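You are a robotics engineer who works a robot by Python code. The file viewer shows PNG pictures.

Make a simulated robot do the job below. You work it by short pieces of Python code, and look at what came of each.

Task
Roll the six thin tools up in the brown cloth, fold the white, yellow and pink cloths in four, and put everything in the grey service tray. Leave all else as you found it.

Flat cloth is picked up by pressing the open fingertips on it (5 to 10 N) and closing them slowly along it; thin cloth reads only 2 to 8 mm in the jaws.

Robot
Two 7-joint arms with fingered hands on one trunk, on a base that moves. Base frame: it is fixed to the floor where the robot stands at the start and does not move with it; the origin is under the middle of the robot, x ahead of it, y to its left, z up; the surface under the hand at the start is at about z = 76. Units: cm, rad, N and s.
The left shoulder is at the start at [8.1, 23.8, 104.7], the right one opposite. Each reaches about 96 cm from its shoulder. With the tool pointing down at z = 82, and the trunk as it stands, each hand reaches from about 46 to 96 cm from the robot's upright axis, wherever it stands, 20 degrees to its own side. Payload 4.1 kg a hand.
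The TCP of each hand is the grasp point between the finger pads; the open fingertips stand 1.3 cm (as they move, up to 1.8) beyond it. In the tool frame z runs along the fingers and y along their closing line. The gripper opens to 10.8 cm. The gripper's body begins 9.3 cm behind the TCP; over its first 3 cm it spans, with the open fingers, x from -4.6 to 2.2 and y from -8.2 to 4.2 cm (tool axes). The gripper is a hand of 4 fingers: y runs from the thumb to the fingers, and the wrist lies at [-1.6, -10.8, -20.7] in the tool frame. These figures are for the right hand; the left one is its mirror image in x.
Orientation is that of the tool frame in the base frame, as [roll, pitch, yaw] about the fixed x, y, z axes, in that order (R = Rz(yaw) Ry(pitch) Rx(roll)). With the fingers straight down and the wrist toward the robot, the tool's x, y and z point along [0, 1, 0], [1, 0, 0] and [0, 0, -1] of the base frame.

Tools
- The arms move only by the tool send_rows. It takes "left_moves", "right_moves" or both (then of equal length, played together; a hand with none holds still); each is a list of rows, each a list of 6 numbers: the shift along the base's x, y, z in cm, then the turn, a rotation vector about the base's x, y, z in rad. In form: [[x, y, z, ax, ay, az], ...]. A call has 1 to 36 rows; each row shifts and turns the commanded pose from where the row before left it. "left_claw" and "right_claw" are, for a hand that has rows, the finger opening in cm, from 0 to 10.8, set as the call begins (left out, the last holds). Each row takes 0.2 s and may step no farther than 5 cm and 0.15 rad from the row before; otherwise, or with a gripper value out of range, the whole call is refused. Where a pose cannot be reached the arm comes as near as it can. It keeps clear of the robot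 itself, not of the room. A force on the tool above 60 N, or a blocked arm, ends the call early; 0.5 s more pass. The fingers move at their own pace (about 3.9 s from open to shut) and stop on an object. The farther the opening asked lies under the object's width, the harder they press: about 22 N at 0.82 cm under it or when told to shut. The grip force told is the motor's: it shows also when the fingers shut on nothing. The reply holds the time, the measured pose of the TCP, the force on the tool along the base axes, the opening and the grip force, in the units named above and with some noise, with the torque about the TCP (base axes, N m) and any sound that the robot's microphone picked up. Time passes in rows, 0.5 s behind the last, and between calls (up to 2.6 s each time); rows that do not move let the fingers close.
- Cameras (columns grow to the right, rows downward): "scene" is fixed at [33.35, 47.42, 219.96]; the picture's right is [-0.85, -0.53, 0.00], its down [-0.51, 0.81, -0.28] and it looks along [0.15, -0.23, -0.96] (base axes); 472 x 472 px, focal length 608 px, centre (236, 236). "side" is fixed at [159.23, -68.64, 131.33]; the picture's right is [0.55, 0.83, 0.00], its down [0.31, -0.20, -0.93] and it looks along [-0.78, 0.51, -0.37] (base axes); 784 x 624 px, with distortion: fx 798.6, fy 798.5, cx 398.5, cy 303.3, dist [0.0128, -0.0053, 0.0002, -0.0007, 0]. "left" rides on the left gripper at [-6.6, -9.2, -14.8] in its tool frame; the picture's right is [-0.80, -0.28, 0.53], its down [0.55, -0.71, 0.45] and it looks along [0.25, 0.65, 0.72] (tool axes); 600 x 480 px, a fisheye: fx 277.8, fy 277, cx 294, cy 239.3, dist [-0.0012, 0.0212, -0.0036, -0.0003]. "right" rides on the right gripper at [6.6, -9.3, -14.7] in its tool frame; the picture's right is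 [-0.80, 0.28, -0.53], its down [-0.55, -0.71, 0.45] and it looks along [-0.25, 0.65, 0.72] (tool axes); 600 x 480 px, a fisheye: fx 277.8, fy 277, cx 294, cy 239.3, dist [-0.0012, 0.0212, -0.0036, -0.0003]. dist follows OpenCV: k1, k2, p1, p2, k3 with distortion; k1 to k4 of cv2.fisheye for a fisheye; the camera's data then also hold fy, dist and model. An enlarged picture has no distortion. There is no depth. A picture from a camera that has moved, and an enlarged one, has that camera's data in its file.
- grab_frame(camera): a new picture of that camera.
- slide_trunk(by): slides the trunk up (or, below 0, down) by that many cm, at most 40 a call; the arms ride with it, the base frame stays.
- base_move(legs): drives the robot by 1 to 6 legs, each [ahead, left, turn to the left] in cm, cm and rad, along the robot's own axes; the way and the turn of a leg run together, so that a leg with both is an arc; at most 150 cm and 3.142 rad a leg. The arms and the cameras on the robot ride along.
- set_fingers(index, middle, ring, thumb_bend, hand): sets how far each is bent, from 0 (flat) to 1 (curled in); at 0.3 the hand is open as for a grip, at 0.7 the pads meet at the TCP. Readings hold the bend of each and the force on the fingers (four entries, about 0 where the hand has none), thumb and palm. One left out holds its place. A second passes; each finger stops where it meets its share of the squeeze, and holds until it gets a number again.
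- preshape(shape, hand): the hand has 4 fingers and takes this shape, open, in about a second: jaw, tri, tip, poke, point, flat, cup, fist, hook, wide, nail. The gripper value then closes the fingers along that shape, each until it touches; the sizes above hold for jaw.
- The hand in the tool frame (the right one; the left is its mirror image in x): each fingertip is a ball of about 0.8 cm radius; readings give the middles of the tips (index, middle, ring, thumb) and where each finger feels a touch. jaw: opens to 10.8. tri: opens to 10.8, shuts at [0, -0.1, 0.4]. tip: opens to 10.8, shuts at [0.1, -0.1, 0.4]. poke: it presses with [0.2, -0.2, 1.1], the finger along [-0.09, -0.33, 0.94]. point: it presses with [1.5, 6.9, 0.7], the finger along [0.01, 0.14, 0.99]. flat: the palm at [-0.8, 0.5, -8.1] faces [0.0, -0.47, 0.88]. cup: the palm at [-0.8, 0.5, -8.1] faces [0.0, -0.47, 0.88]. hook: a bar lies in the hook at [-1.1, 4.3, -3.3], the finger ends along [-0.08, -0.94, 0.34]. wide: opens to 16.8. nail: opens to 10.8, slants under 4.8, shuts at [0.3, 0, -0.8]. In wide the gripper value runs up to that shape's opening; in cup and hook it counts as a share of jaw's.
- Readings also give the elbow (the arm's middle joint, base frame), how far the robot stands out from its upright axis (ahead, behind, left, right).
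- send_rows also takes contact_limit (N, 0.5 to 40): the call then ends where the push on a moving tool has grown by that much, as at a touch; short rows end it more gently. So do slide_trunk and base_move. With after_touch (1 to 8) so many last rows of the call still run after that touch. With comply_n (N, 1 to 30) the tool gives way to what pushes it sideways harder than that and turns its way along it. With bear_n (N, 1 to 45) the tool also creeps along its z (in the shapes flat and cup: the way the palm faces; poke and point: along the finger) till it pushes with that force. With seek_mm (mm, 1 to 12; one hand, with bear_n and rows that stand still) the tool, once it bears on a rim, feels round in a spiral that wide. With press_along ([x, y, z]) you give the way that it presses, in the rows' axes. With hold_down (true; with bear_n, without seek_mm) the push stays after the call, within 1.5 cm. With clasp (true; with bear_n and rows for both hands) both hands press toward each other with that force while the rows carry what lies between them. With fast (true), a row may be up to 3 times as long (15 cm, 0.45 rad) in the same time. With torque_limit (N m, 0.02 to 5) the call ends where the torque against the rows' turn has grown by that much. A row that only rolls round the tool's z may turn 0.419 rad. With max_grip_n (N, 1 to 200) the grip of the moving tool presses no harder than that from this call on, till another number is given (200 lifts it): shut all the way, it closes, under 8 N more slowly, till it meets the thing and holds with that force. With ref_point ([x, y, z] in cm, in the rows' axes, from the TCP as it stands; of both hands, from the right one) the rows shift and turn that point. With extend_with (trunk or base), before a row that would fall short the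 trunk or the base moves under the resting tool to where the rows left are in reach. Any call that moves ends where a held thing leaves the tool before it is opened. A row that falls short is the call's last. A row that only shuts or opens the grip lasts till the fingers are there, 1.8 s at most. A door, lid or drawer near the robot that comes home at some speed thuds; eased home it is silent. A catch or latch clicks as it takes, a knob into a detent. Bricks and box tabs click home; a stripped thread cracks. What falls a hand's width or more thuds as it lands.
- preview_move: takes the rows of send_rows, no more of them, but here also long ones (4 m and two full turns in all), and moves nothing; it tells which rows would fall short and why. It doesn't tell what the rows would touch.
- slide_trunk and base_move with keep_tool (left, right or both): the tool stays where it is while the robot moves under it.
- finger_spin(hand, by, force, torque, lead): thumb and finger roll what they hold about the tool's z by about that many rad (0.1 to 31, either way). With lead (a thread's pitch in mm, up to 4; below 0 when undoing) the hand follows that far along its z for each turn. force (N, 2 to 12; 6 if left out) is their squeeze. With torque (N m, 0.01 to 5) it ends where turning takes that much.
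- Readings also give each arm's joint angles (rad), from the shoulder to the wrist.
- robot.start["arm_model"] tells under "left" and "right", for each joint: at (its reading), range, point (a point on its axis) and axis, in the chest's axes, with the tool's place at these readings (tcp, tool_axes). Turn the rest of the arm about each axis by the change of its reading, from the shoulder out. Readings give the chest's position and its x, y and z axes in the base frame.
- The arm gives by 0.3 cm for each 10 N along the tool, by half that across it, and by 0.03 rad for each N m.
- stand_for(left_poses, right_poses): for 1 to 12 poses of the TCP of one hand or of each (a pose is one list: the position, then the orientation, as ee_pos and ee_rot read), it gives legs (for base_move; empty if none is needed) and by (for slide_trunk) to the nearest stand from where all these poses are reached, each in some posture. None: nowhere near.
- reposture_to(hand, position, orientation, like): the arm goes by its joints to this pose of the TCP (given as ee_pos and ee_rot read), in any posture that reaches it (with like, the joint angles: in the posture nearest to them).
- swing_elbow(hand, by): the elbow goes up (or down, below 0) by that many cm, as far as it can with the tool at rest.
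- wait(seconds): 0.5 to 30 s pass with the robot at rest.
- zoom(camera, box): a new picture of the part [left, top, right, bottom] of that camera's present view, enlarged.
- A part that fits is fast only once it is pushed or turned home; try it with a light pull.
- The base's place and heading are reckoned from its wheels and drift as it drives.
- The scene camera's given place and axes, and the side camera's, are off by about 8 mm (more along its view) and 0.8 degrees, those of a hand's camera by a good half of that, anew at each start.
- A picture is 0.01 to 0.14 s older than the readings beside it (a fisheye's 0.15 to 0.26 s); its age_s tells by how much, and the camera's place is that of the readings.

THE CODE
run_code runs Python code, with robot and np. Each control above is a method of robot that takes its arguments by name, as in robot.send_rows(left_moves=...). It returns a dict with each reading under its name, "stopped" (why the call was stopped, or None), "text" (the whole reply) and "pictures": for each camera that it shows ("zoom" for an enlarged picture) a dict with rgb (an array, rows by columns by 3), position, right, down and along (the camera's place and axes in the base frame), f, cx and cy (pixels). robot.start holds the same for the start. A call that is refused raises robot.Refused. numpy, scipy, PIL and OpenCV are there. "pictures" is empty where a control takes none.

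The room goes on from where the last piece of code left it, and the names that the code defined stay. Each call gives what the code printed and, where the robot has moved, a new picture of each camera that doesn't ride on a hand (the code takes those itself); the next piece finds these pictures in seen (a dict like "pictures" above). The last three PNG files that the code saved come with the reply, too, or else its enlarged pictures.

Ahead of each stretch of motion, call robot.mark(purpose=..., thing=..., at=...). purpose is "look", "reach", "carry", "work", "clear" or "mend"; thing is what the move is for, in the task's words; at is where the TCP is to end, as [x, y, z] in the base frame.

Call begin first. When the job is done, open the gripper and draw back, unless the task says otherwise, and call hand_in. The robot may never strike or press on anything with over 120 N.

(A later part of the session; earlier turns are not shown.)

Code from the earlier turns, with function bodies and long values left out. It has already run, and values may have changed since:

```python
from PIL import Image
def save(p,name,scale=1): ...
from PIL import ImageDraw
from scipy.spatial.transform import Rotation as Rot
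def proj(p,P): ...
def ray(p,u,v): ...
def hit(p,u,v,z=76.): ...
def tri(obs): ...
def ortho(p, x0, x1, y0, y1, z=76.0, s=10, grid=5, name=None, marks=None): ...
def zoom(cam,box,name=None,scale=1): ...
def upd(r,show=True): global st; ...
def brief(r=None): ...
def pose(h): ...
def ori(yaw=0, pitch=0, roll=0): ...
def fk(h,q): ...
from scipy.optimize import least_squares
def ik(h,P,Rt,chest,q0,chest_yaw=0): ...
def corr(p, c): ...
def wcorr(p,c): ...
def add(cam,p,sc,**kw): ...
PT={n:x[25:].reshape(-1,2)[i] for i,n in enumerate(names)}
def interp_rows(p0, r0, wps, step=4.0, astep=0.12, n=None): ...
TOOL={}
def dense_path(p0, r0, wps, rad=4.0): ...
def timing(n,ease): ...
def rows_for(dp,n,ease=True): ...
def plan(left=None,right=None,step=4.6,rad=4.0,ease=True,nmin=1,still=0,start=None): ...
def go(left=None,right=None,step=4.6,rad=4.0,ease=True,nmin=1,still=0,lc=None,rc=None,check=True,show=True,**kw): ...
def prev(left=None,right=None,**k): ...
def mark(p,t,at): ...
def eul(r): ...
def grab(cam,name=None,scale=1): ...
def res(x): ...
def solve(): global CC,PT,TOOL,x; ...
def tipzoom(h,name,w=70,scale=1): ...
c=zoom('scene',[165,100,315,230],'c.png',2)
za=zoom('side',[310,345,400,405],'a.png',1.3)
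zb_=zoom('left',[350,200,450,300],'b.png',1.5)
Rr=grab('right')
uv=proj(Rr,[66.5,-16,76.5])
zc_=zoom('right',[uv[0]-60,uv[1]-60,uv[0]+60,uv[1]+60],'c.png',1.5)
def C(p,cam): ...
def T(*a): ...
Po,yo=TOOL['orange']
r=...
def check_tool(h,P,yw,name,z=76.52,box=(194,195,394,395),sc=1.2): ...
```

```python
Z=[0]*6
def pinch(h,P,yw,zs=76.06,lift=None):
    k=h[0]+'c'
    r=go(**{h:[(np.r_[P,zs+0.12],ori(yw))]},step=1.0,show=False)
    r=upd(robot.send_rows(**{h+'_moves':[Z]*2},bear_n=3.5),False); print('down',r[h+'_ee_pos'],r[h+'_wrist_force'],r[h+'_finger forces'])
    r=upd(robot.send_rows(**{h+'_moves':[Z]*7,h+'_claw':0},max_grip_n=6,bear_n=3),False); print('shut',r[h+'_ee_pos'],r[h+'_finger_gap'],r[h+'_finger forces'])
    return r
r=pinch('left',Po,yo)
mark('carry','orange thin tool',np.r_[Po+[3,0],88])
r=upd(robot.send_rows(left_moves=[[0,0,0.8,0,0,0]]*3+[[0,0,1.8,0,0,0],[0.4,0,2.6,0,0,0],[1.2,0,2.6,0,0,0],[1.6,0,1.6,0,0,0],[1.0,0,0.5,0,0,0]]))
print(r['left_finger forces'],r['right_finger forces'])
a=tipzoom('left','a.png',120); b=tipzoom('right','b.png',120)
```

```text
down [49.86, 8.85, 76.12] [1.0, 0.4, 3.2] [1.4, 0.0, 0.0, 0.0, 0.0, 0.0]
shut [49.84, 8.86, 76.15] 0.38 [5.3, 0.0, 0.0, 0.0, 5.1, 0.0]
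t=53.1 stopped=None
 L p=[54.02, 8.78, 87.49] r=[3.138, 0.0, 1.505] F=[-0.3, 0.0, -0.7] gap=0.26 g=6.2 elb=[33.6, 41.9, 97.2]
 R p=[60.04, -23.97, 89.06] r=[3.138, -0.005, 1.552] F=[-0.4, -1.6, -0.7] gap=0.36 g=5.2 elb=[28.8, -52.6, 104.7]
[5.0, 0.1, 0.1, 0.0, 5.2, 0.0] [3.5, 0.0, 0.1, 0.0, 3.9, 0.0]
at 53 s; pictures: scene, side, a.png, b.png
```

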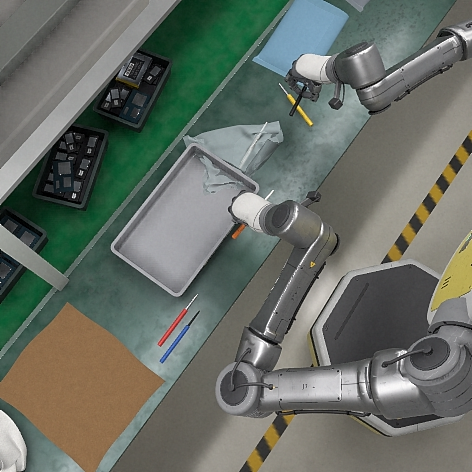

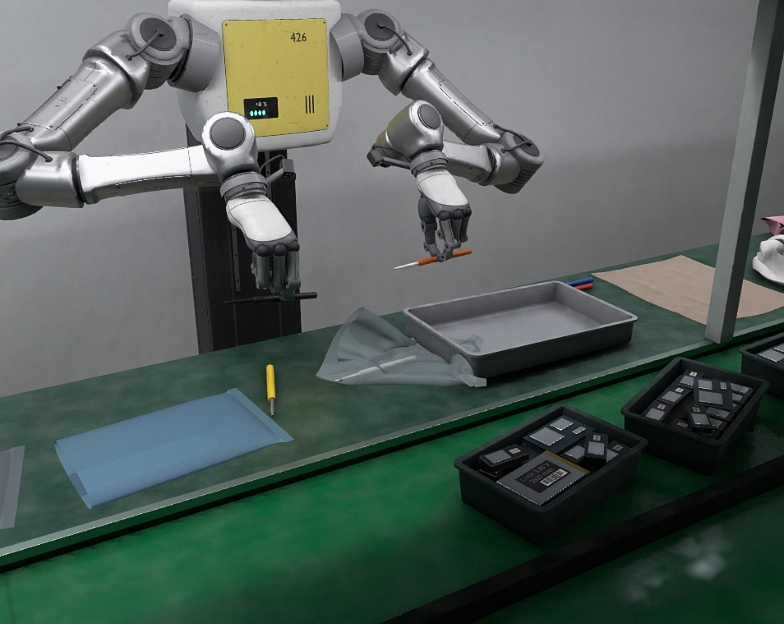

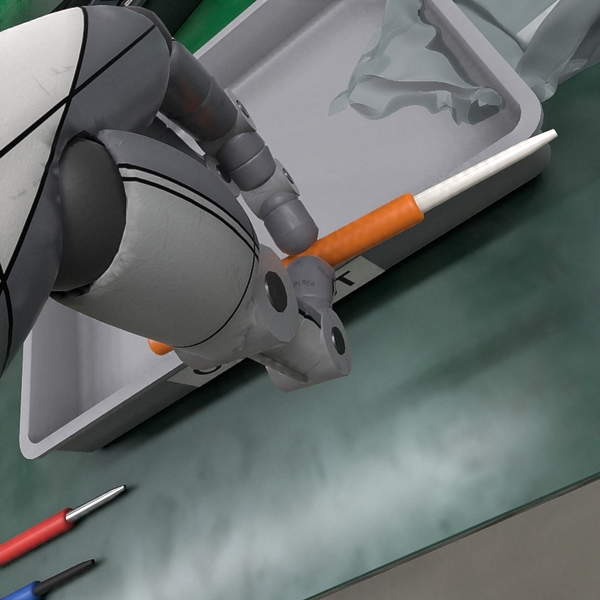

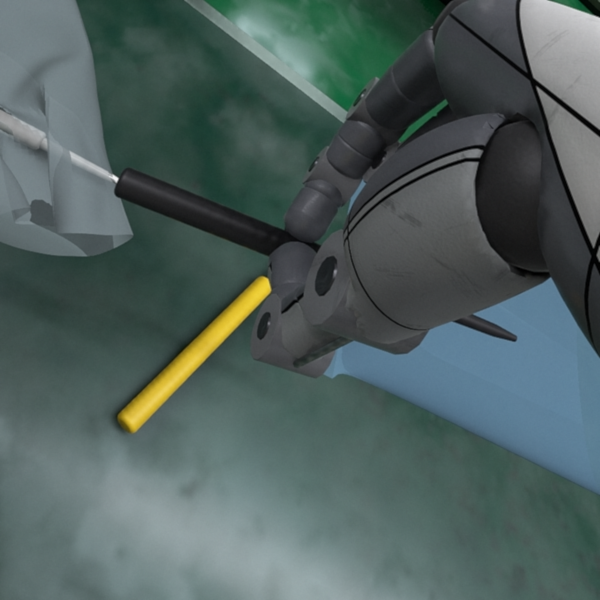

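```python
mark('carry','orange and black thin tools',[58,62,87.5])
r=upd(robot.base_move(legs=[[3.6,53,0]])); print(r['robot x, y, heading'],r['left_finger forces'],r['right_finger forces'])
Lc=grab('left','a.png',1.6); Rc=grab('right','b.png',1.6)
zside=zoom('side',[400,150,784,350],'c.png',1.4)
```

```text
t=56.8 stopped=None
 L p=[58.03, 62.92, 87.49] r=[3.138, -0.002, 1.506] F=[0.5, 0.1, 0.0] gap=0.3 g=6.2 elb=[37.6, 96.0, 97.2]
 R p=[64.1, 30.18, 89.05] r=[3.14, -0.005, 1.552] F=[-0.2, 0.0, 0.1] gap=0.36 g=4.3 elb=[32.9, 1.5, 104.7]
[4.05, 53.84, 0.004] [4.7, 0.0, 0.1, 0.1, 5.1, 0.1] [3.5, 0.0, 0.0, 0.1, 3.9, 0.1]
at 57 s; pictures: scene, side, a.png, b.png, c.png
```

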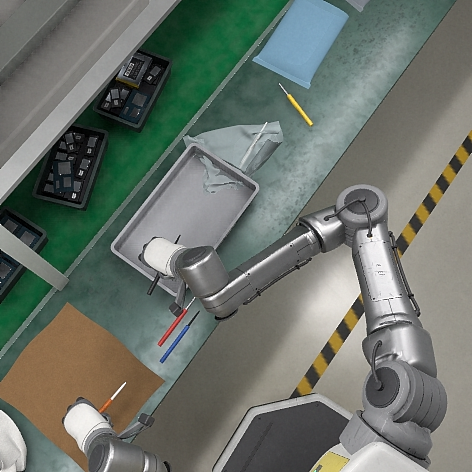

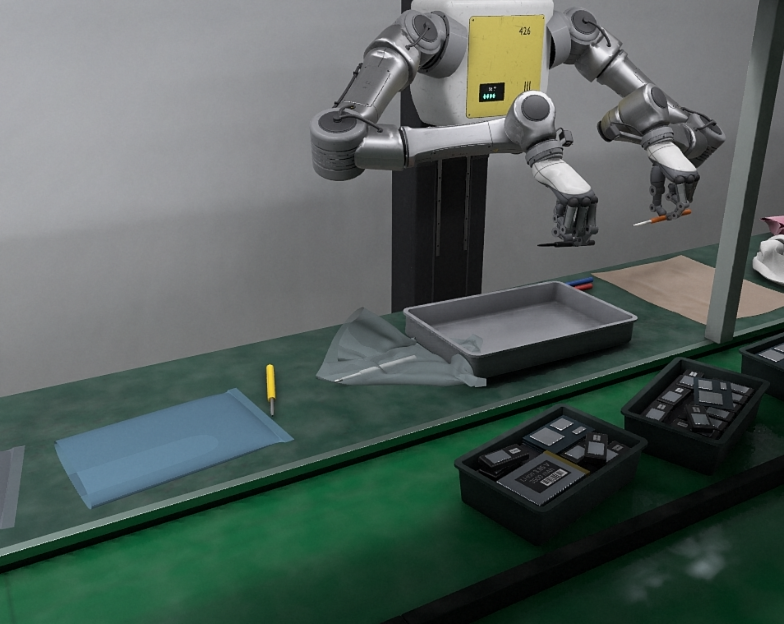

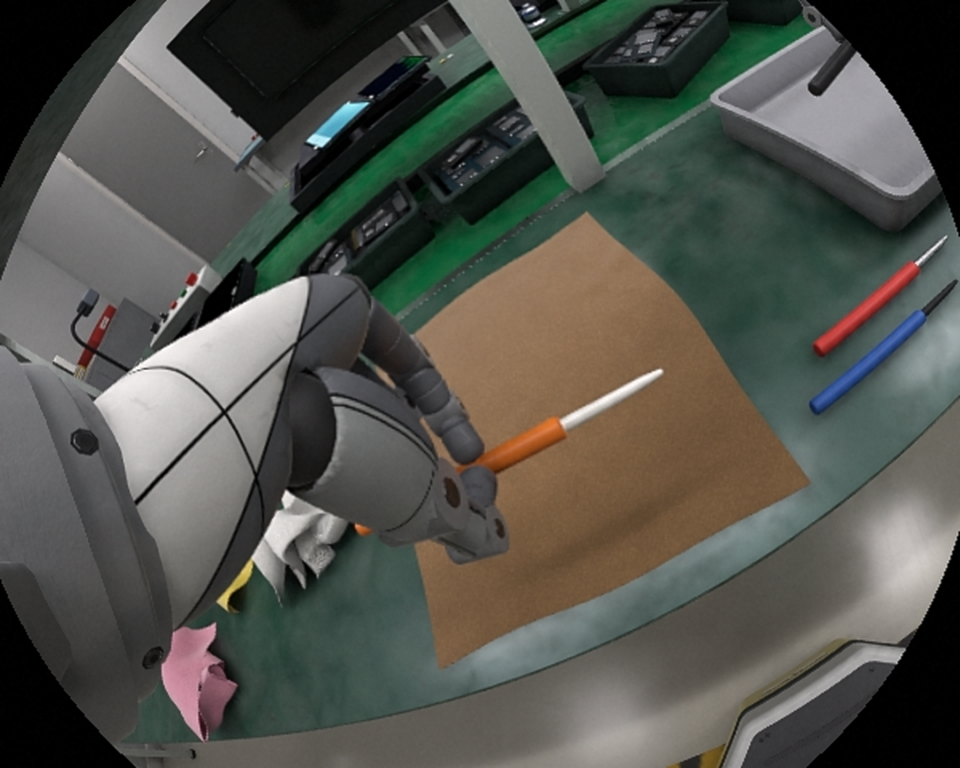

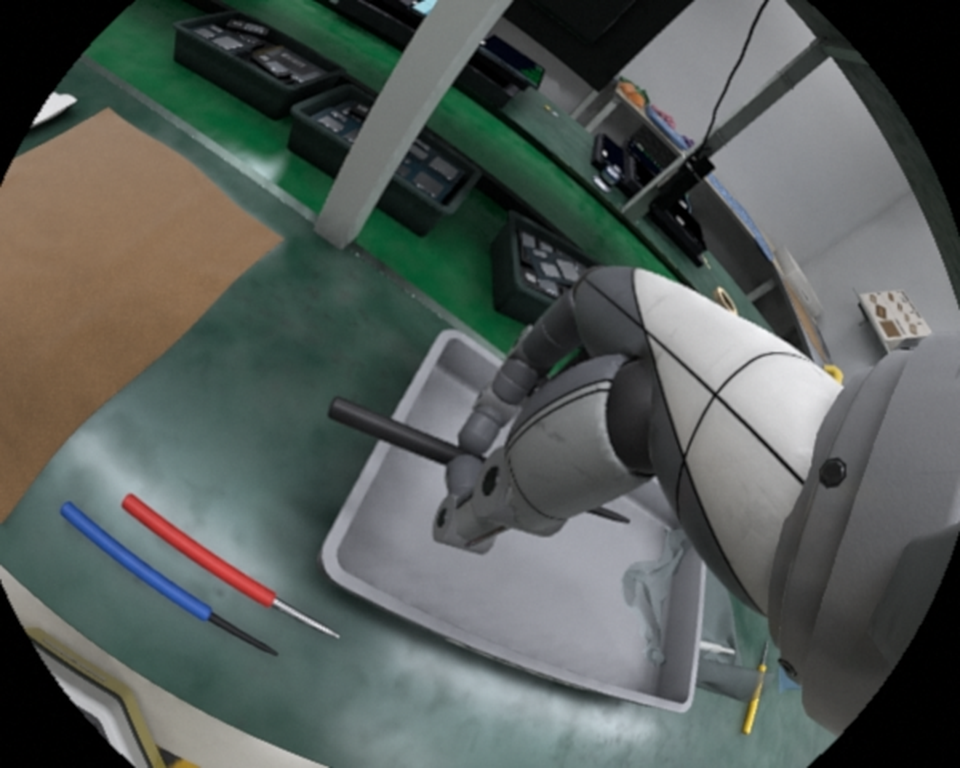

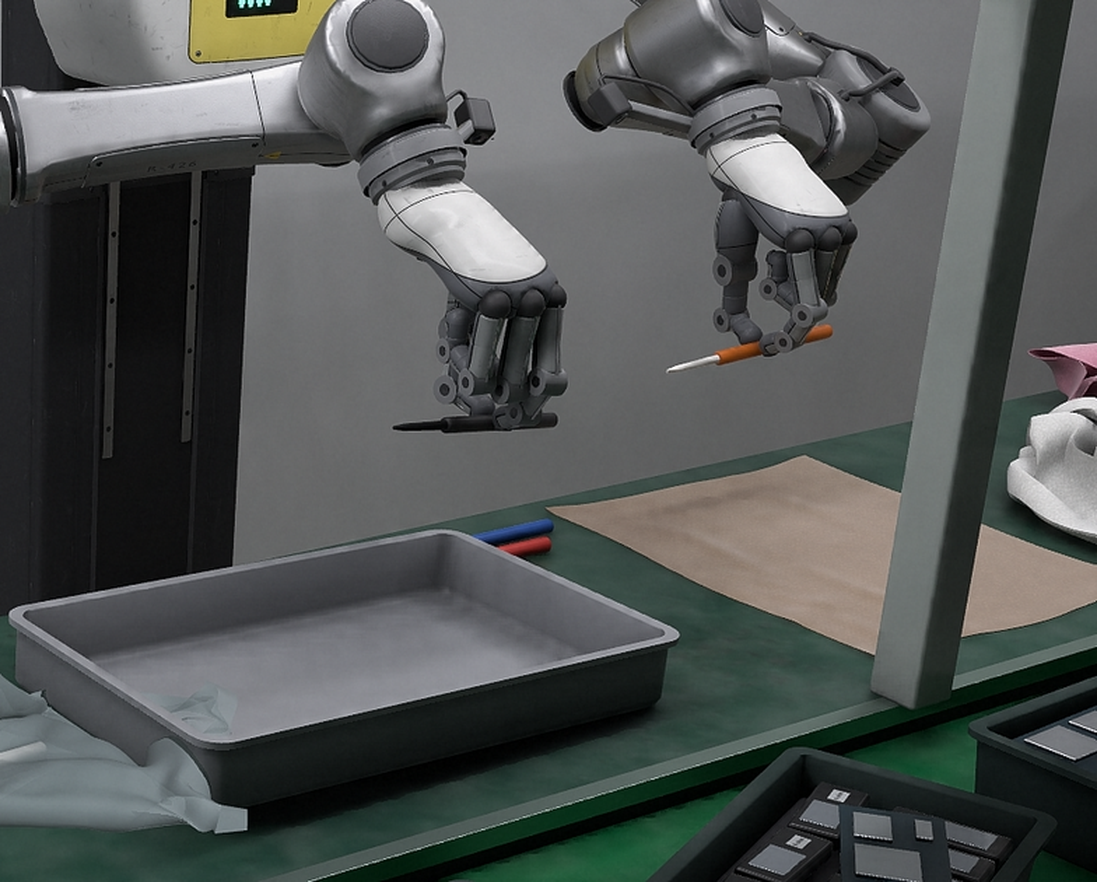

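```python
DR=np.zeros(3)  # world -> odometry: dx,dy,dtheta about (60,50)
def w2o(P):
    P=np.array(P,float); c,s=np.cos(DR[2]),np.sin(DR[2]); Q=P.copy(); d=P[...,:2]-[60,50]
    Q[...,0]=60+c*d[...,0]-s*d[...,1]+DR[0]; Q[...,1]=50+s*d[...,0]+c*d[...,1]+DR[1]; return Q
def C(p,cam):
    q=corr(p,CC[cam])
    if cam in('scene','side'):
        Rm=Rot.from_euler('z',DR[2]); q['position']=w2o(q['position'])
        for k in('right','down','along'): q[k]=Rm.apply(q[k])
    return q
def register(pairs,wth=1.0):
    global DR
    W=np.array([a for a,b in pairs]);O=np.array([b for a,b in pairs])
    def f(d):
        global DR
        DR=d; return np.r_[((w2o(W)-O)/0.15).ravel(),d[2]/0.01*wth]
    s=least_squares(f,DR.copy()); DR=s.x; print('drift',DR[:2].round(2),np.degrees(DR[2]).round(2),'res',np.linalg.norm(w2o(W)-O,axis=1).round(2))
def H(p,cam,sc,u,v,z): return hit(C(p,cam),u/sc,v/sc,z)
pairs=[]
for p,cam,d in[(Lc,'left',dict(re=(820,349),be=(816,407),rt=(946,237),c_nr=(809,484),c_nl=(440,668),c_fr=(586,212))),(Rc,'right',dict(re=(127,501),be=(65,509),rt=(339,637),bt=(277,654),rf=(272,601),bf=(208,614),c_fr=(284,240)))]:
    for n,(u,v) in d.items(): pairs.append((PT[n],H(p,cam,1.6,u,v,76.22 if n[0]=='c' else 76.55)[:2]))
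register(pairs)
ot=T(('left',Lc,1.6,662,372),('side',zside,1.4,667,371)); of=T(('left',Lc,1.6,561,427),('side',zside,1.4,718,358)); oe=T(('left',Lc,1.6,358,528),('side',zside,1.4,831,330))
ke=T(('right',Rc,1.6,334,408),('side',zside,1.4,555,419)); kt=T(('right',Rc,1.6,629,520),('side',zside,1.4,392,427))
for h,pts in(('left',(ot,of,oe)),('right',(kt,ke))):
    p,r=pose(h)
    for X,e in pts: print(h,X,e,r.inv().apply(X-p).round(2))
a=ortho(C(Lc,'left'),45,95,35,125,z=76.2,s=10);b=ortho(C(seen['scene'],'scene'),45,95,35,125,z=76.2,s=10)
Image.fromarray(np.vstack([a,b])).save('a.png')
```

```text
drift [0.49 0.11] 0.1 res [0.25 0.17 0.18 0.07 0.35 0.22 0.09 0.1  0.03 0.08 0.02 0.05 0.07]
left [57.06 54.22 87.12] [0.1 0.1] [-8.75 -0.41  0.35]
left [57.54 58.76 87.49] [0.09 0.09] [-4.18 -0.22 -0.01]
left [58.62 69.22 88.25] [0.04 0.04] [ 6.33  0.18 -0.75]
right [65.   21.45 90.67] [0.14 0.14] [-8.7   1.07 -1.66]
right [63.67 36.2  88.38] [0.06 0.06] [ 6.01 -0.54  0.7 ]
at 57 s; pictures: a.png
```

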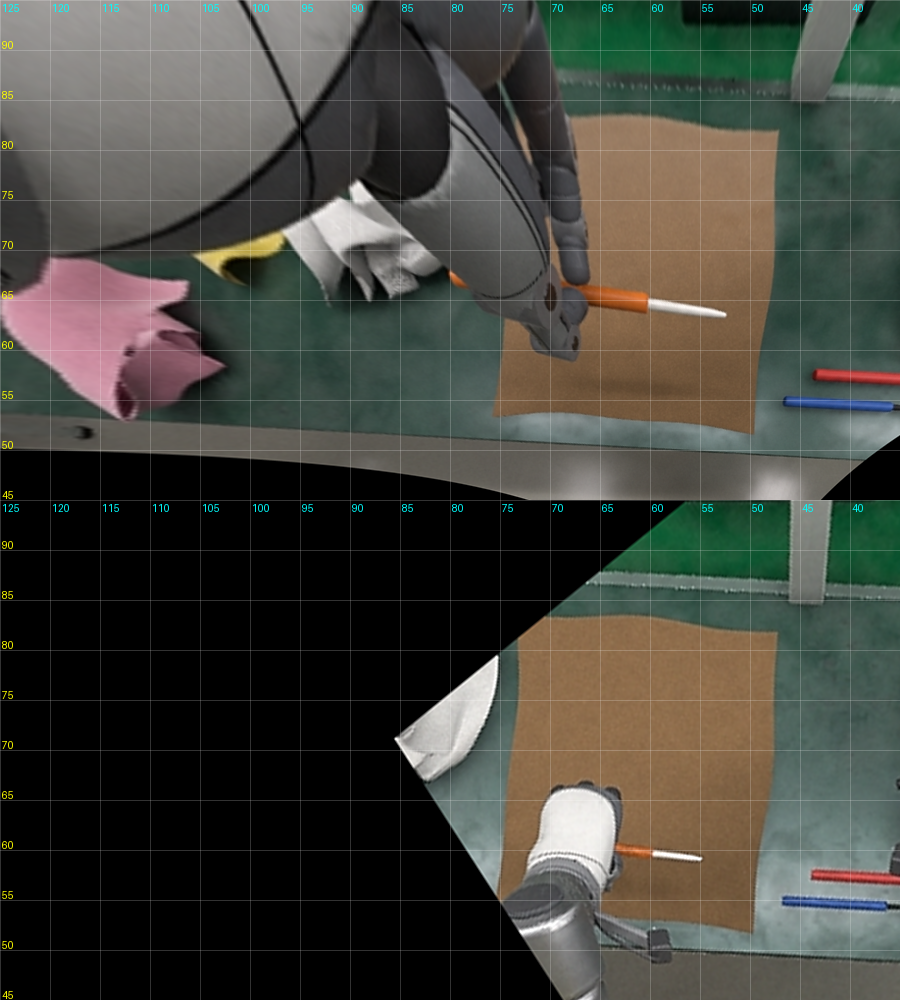

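```python
O_W=np.array([52.5,62.4]); CYAW=-4.7
def cl(u,v,z):
    a=np.radians(CYAW); return w2o(np.r_[O_W+u*np.array([np.cos(a),np.sin(a)])+v*np.array([-np.sin(a),np.cos(a)]),z])
tg=cl(12.2,0.7,76.65)
mark('carry','orange thin tool',tg)
r=go(left=[(tg+[0,0,4],ori(-2.4,0,-4)),(tg,None)],step=2.6)
print(r['left_finger forces'])
a=tipzoom('left','a.png',120); b=zoom('side',[600,220,760,320],'b.png',1.2)
```

```text
t=58.7 stopped=None
 L p=[65.2, 62.2, 76.67] r=[3.142, 0.072, 1.527] F=[0.2, 0.7, 0.6] gap=0.28 g=5.8 elb=[35.9, 94.3, 94.2]
 R p=[64.1, 30.19, 89.06] r=[3.138, -0.005, 1.552] F=[-0.2, 0.0, 0.3] gap=0.36 g=5.1 elb=[32.9, 1.5, 104.7]
[4.7, 0.0, 0.0, 0.0, 5.0, 0.0]
at 59 s; pictures: scene, side, a.png, b.png
```

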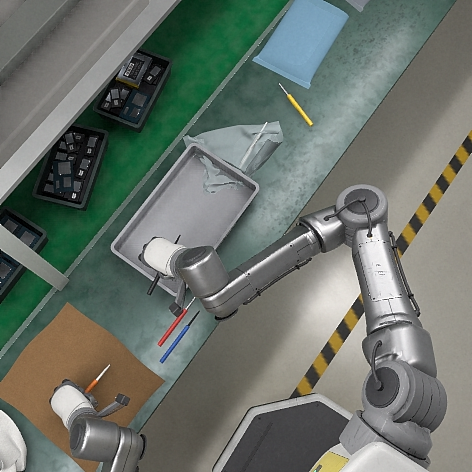

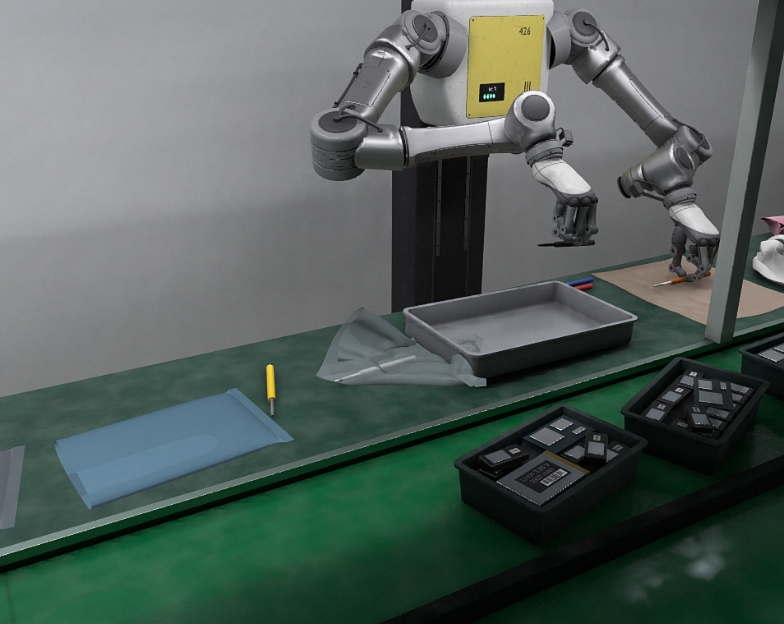

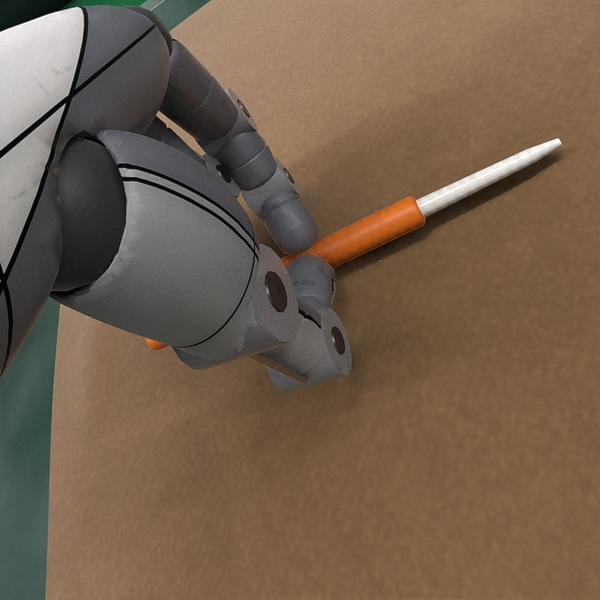

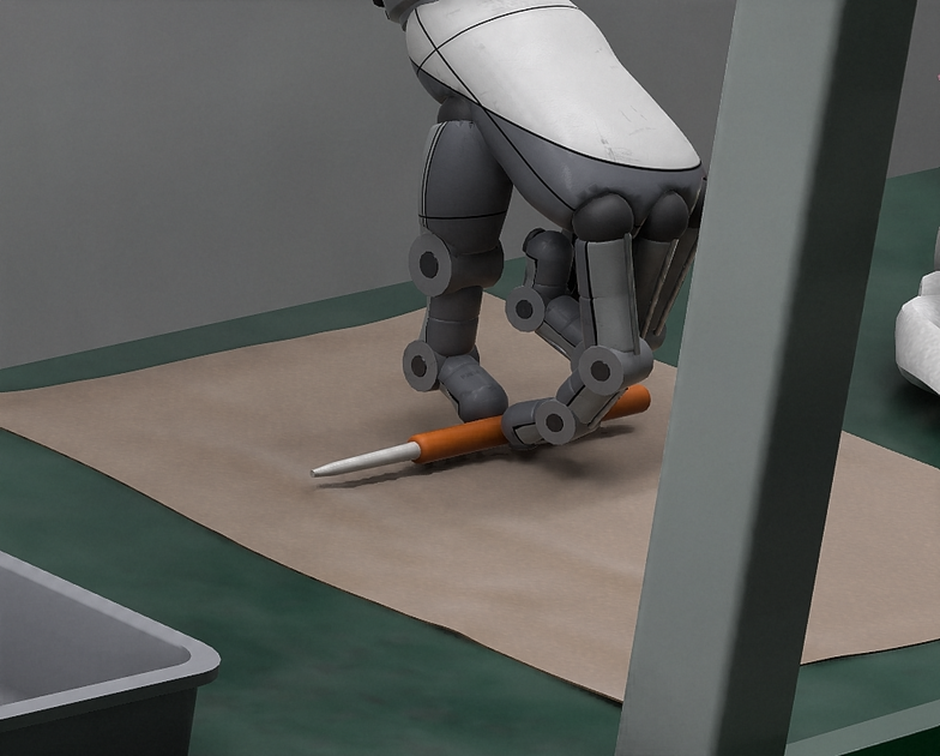

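```python
mark('clear','orange thin tool',[60,88,90])
r=upd(robot.send_rows(left_moves=[[0,0,-0.15,0,0,0]]+[Z]*3,left_claw=2.2),False)
tg=cl(9.2,0.7,76.65); mark('carry','black thin tool',tg)
p,_=pose('left')
r=go(left=[(p+[0,0,5],None),([61,76,89],ori(-4)),([60,88,89],None)],right=[([63,50,88],ori(-8,0,5)),(tg+[0,0,3],ori(-10.8,0,9))],step=4.0,lc=2.6)
print(r['right_finger forces'])
a=zoom('right',[144,145,444,445],'a.png',1.4); b=zoom('side',[600,220,760,320],'b.png',1.2); c=zoom('scene',[0,300,172,472],'c.png',2)
```

```text
t=63.4 stopped=None
 L p=[60.03, 88.0, 89.05] r=[3.14, 0.004, 1.504] F=[1.4, 1.0, 0.1] gap=2.51 g=0.1 elb=[23.5, 113.0, 108.8]
 R p=[62.16, 62.37, 79.67] r=[-3.14, -0.155, 1.384] F=[0.4, 0.5, -0.4] gap=0.36 g=5.3 elb=[40.8, 27.5, 94.1]
[3.4, 0.1, 0.0, 0.1, 3.9, 0.0]
at 63 s; pictures: scene, side, a.png, b.png, c.png
```

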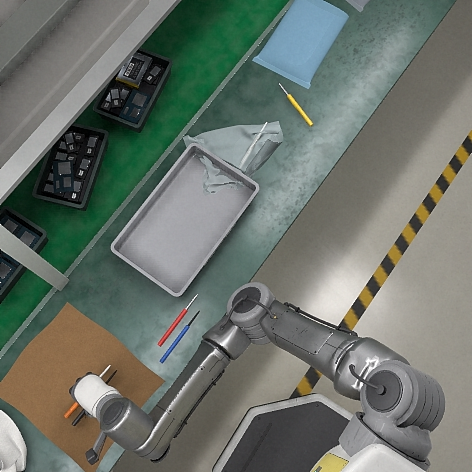

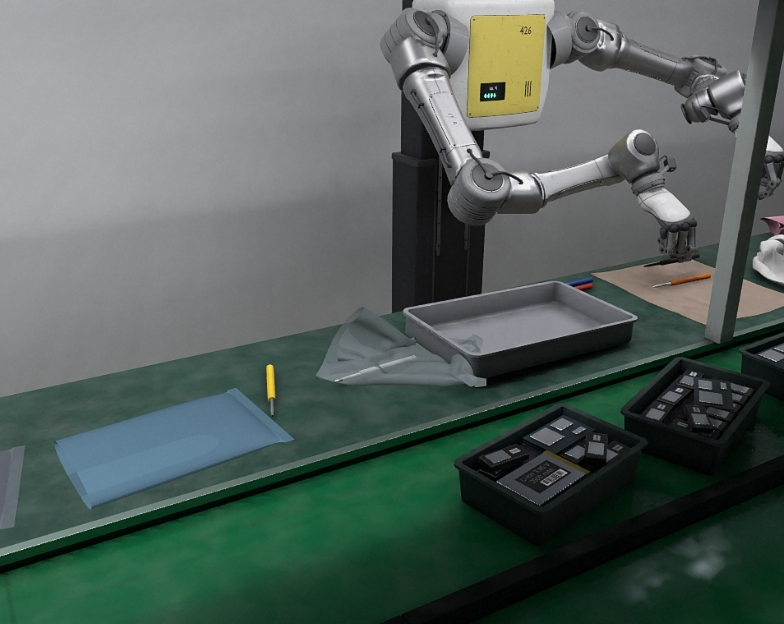

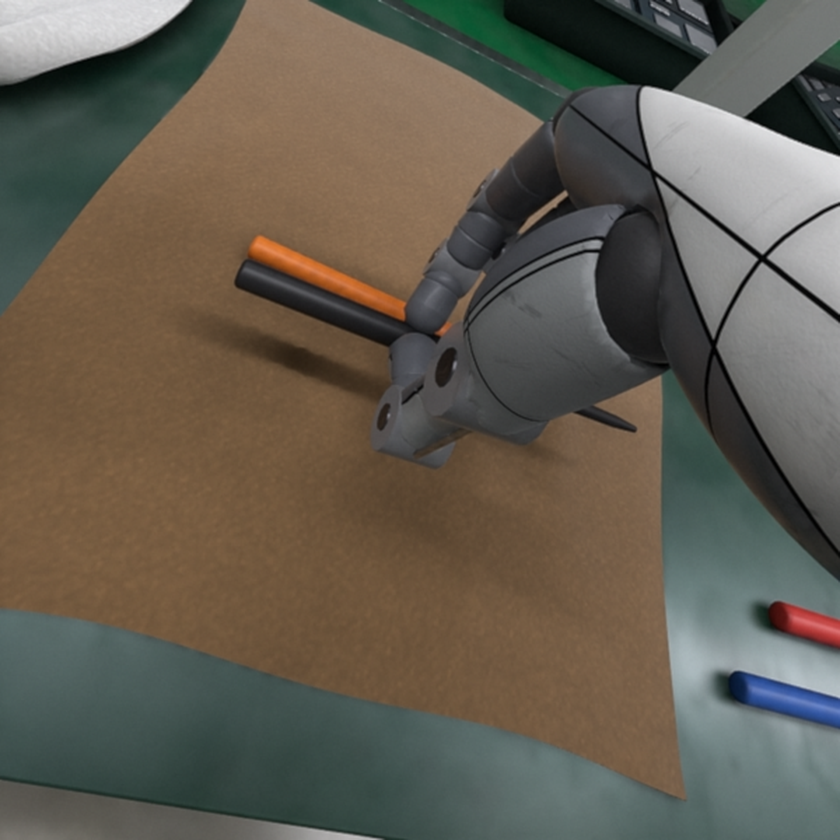

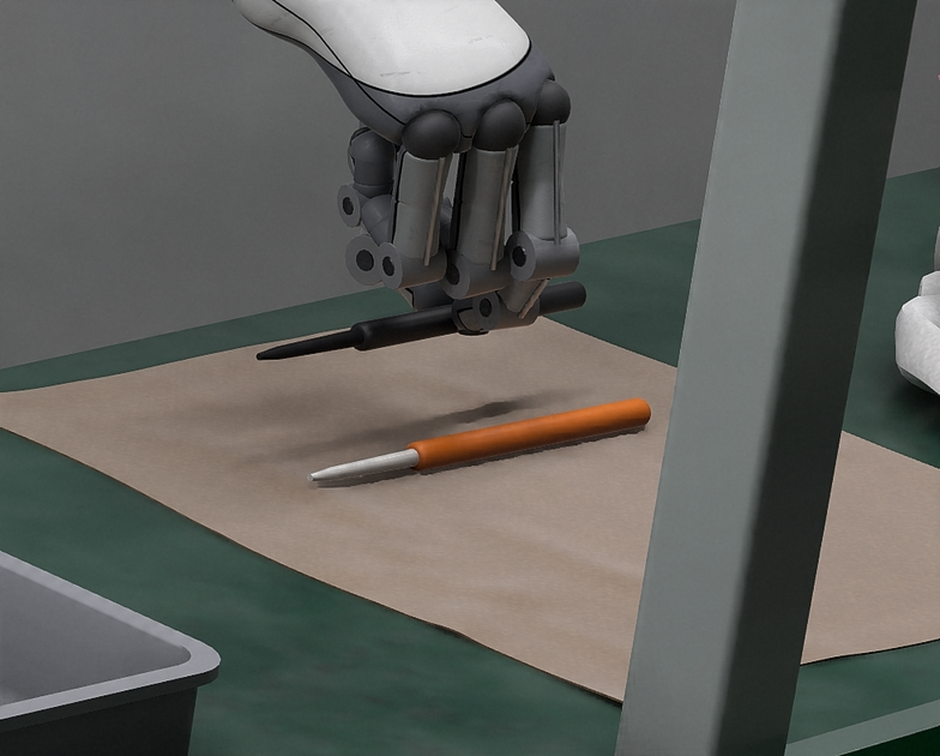

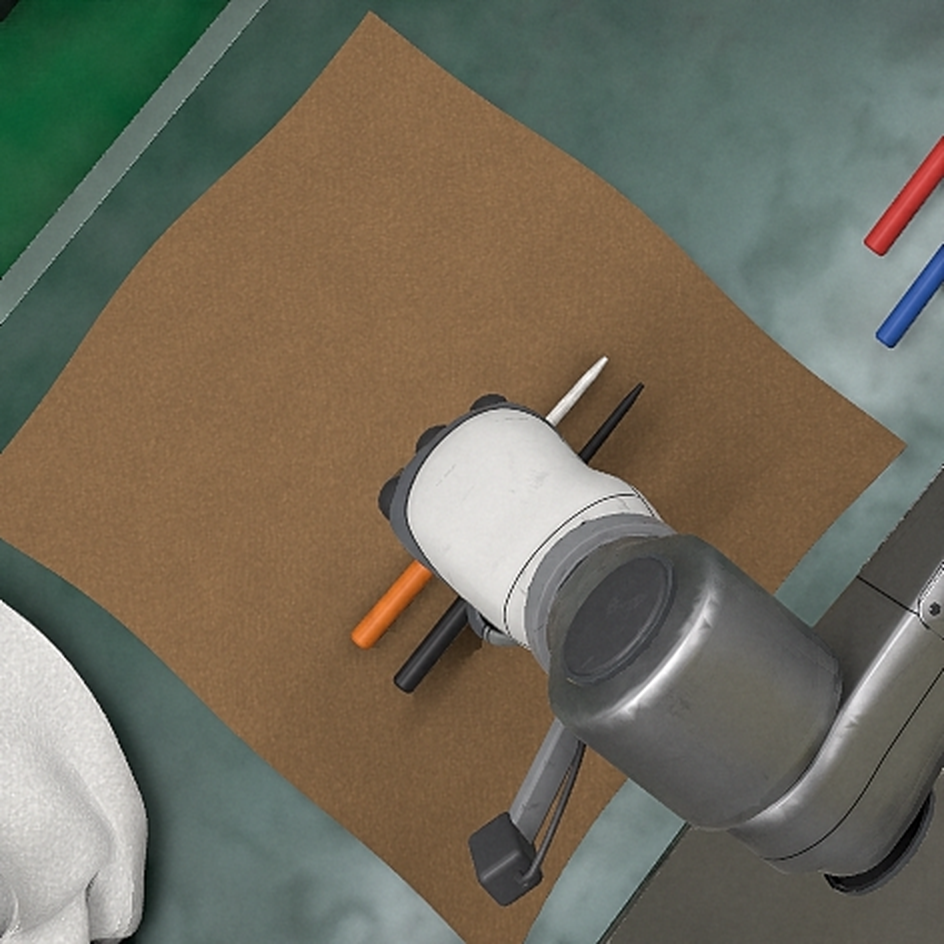

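```python
print(T(('scene',c,2,360,640),('side',b,1.2,645,411),('right',a,1.4,256,246)),T(('scene',c,2,605,359),('side',b,1.2,311,477)))
print(T(('scene',c,2,403,686),('side',b,1.2,581,294),('right',a,1.4,242,273)),T(('scene',c,2,641,386),('side',b,1.2,258,356),('right',a,1.4,636,429)))
tg=cl(9.2,0.9,76.95)
r=go(right=[(tg,ori(-9.8,0,9))],step=1.2,show=False)
mark('clear','black thin tool',tg+[0,0,5])
r=upd(robot.send_rows(right_moves=[Z]*3,right_claw=2.0),False)
Pr=w2o(TOOL['red'][0]+[0.04,0.6]); yr=TOOL['red'][1]
mark('reach','red thin tool',np.r_[Pr,76.2])
r=go(right=[(tg+[0,0,6],None),(np.r_[Pr+[0,3],84],ori(yr)),(np.r_[Pr,79],None)],rc=1.9,step=4)
a=check_tool('right',Pr,yr,'a.png',box=(144,145,444,445)); b=zoom('side',[520,200,760,340],'b.png',1.2); c=zoom('scene',[0,300,172,472],'c.png',2)
```

```text
(array([65.91, 68.34, 76.61]), array([0.03, 0.02, 0.02])) (array([64.09, 53.66, 76.54]), array([0.08, 0.08]))
(array([62.66, 68.38, 79.91]), array([0.06, 0.03, 0.04])) (array([61.49, 53.57, 80.03]), array([0.08, 0.15, 0.08]))
t=69.2 stopped=None
 L p=[60.03, 87.94, 89.05] r=[3.14, 0.004, 1.504] F=[-0.2, 0.9, 0.8] gap=2.51 g=0.1 elb=[23.5, 113.0, 108.8]
 R p=[57.03, 38.12, 79.03] r=[-3.135, 0.002, 1.511] F=[0.0, 0.3, -0.2] gap=1.96 g=0.0 elb=[32.2, 6.2, 97.3]
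at 69 s; pictures: scene, side, a.png, b.png, c.png
```

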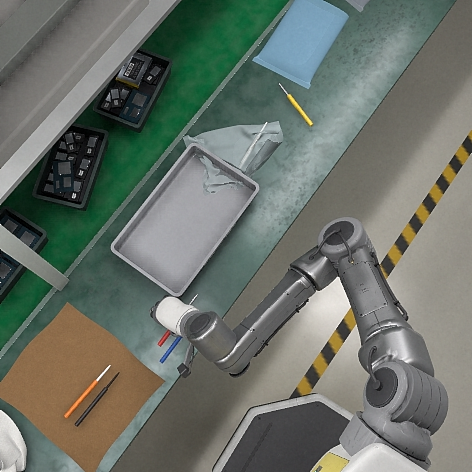

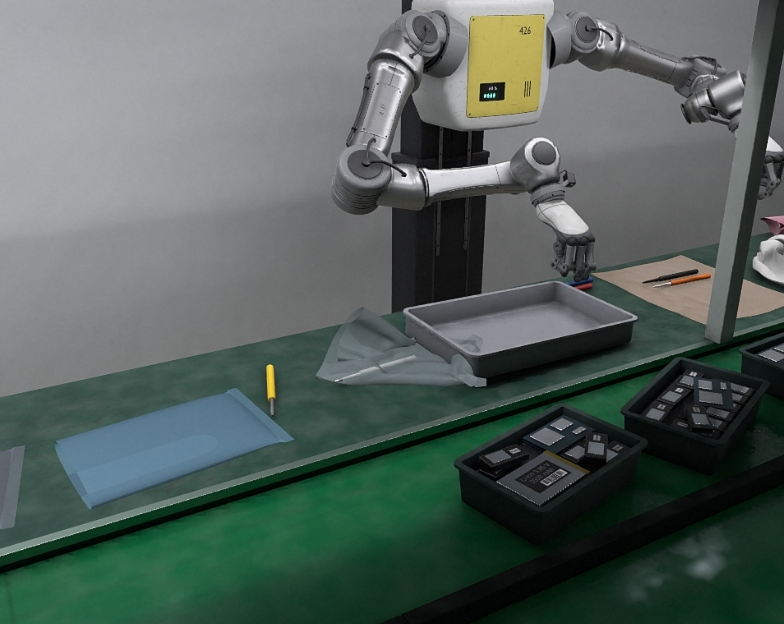

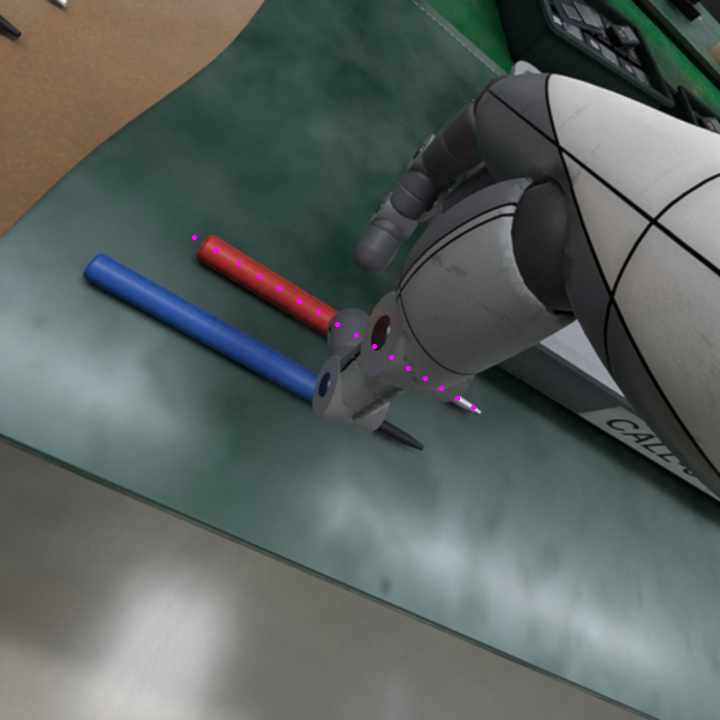

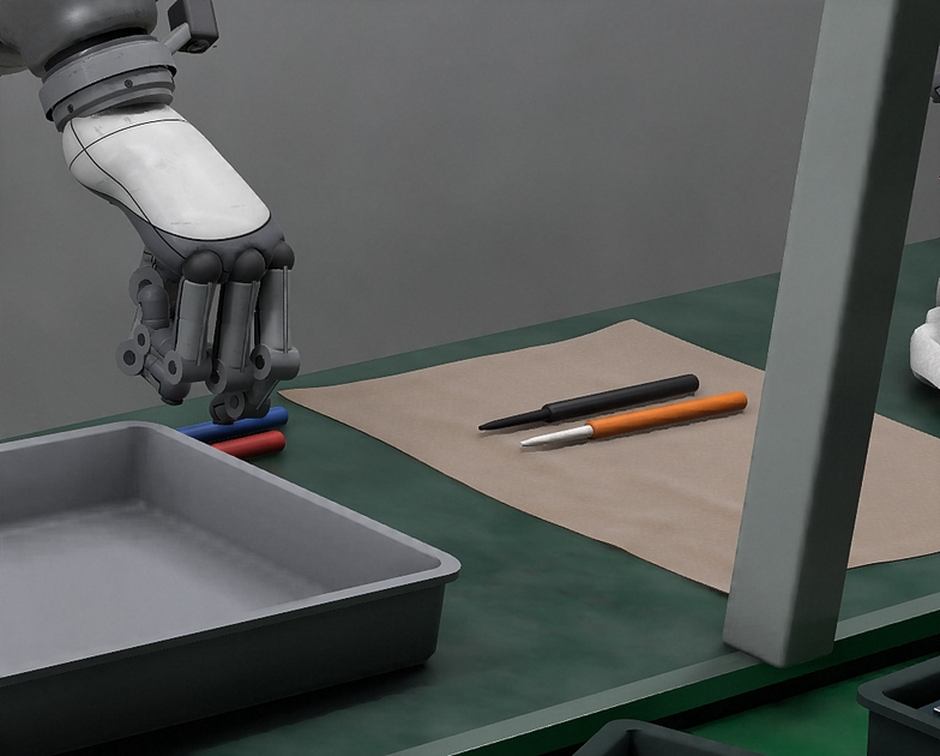

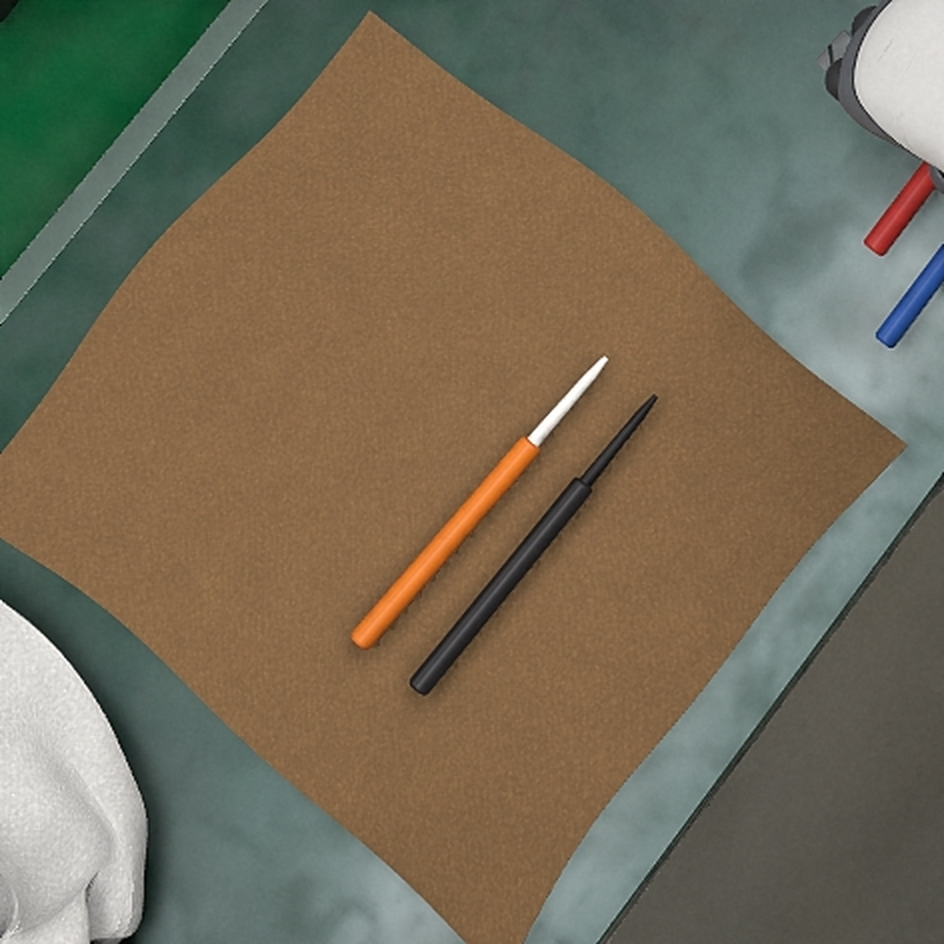

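```python
r=pinch('right',Pr+[0.4,-0.03],yr)
mark('carry','red thin tool',cl(10.7,1.2,77.4))
r=upd(robot.send_rows(right_moves=[[0,0,0.8,0,0,0]]*3),False)
tg=cl(10.7,1.2,80)
p,_=pose('right')
r=go(right=[(p+[0,1,4.5],None),(tg+[0,-3,3],ori(-4.7)),(tg,None)],step=3.6)
print(r['right_finger forces'])
a=zoom('right',[144,145,444,445],'a.png',1.4); b=zoom('side',[560,220,720,320],'b.png',1.2); c=zoom('scene',[20,300,192,472],'c.png',2)
```

```text
down [57.51, 38.17, 76.44] [0.5, 1.4, 3.2] [0.0, 0.0, 0.1, 0.0, 3.0, 0.0]
shut [57.42, 38.23, 76.25] 0.27 [6.2, 0.0, 0.0, 0.1, 7.8, 0.0]
t=78.1 stopped=None
 L p=[60.03, 87.97, 89.04] r=[3.142, 0.004, 1.504] F=[-0.1, 0.7, 0.7] gap=2.51 g=0.1 elb=[23.5, 113.0, 108.8]
 R p=[63.71, 62.79, 79.97] r=[-3.141, 0.002, 1.492] F=[0.0, 0.5, -0.1] gap=0.31 g=5.9 elb=[42.9, 29.6, 96.4]
[5.9, 0.1, 0.1, 0.0, 6.5, 0.1]
at 78 s; pictures: scene, side, a.png, b.png, c.png
```

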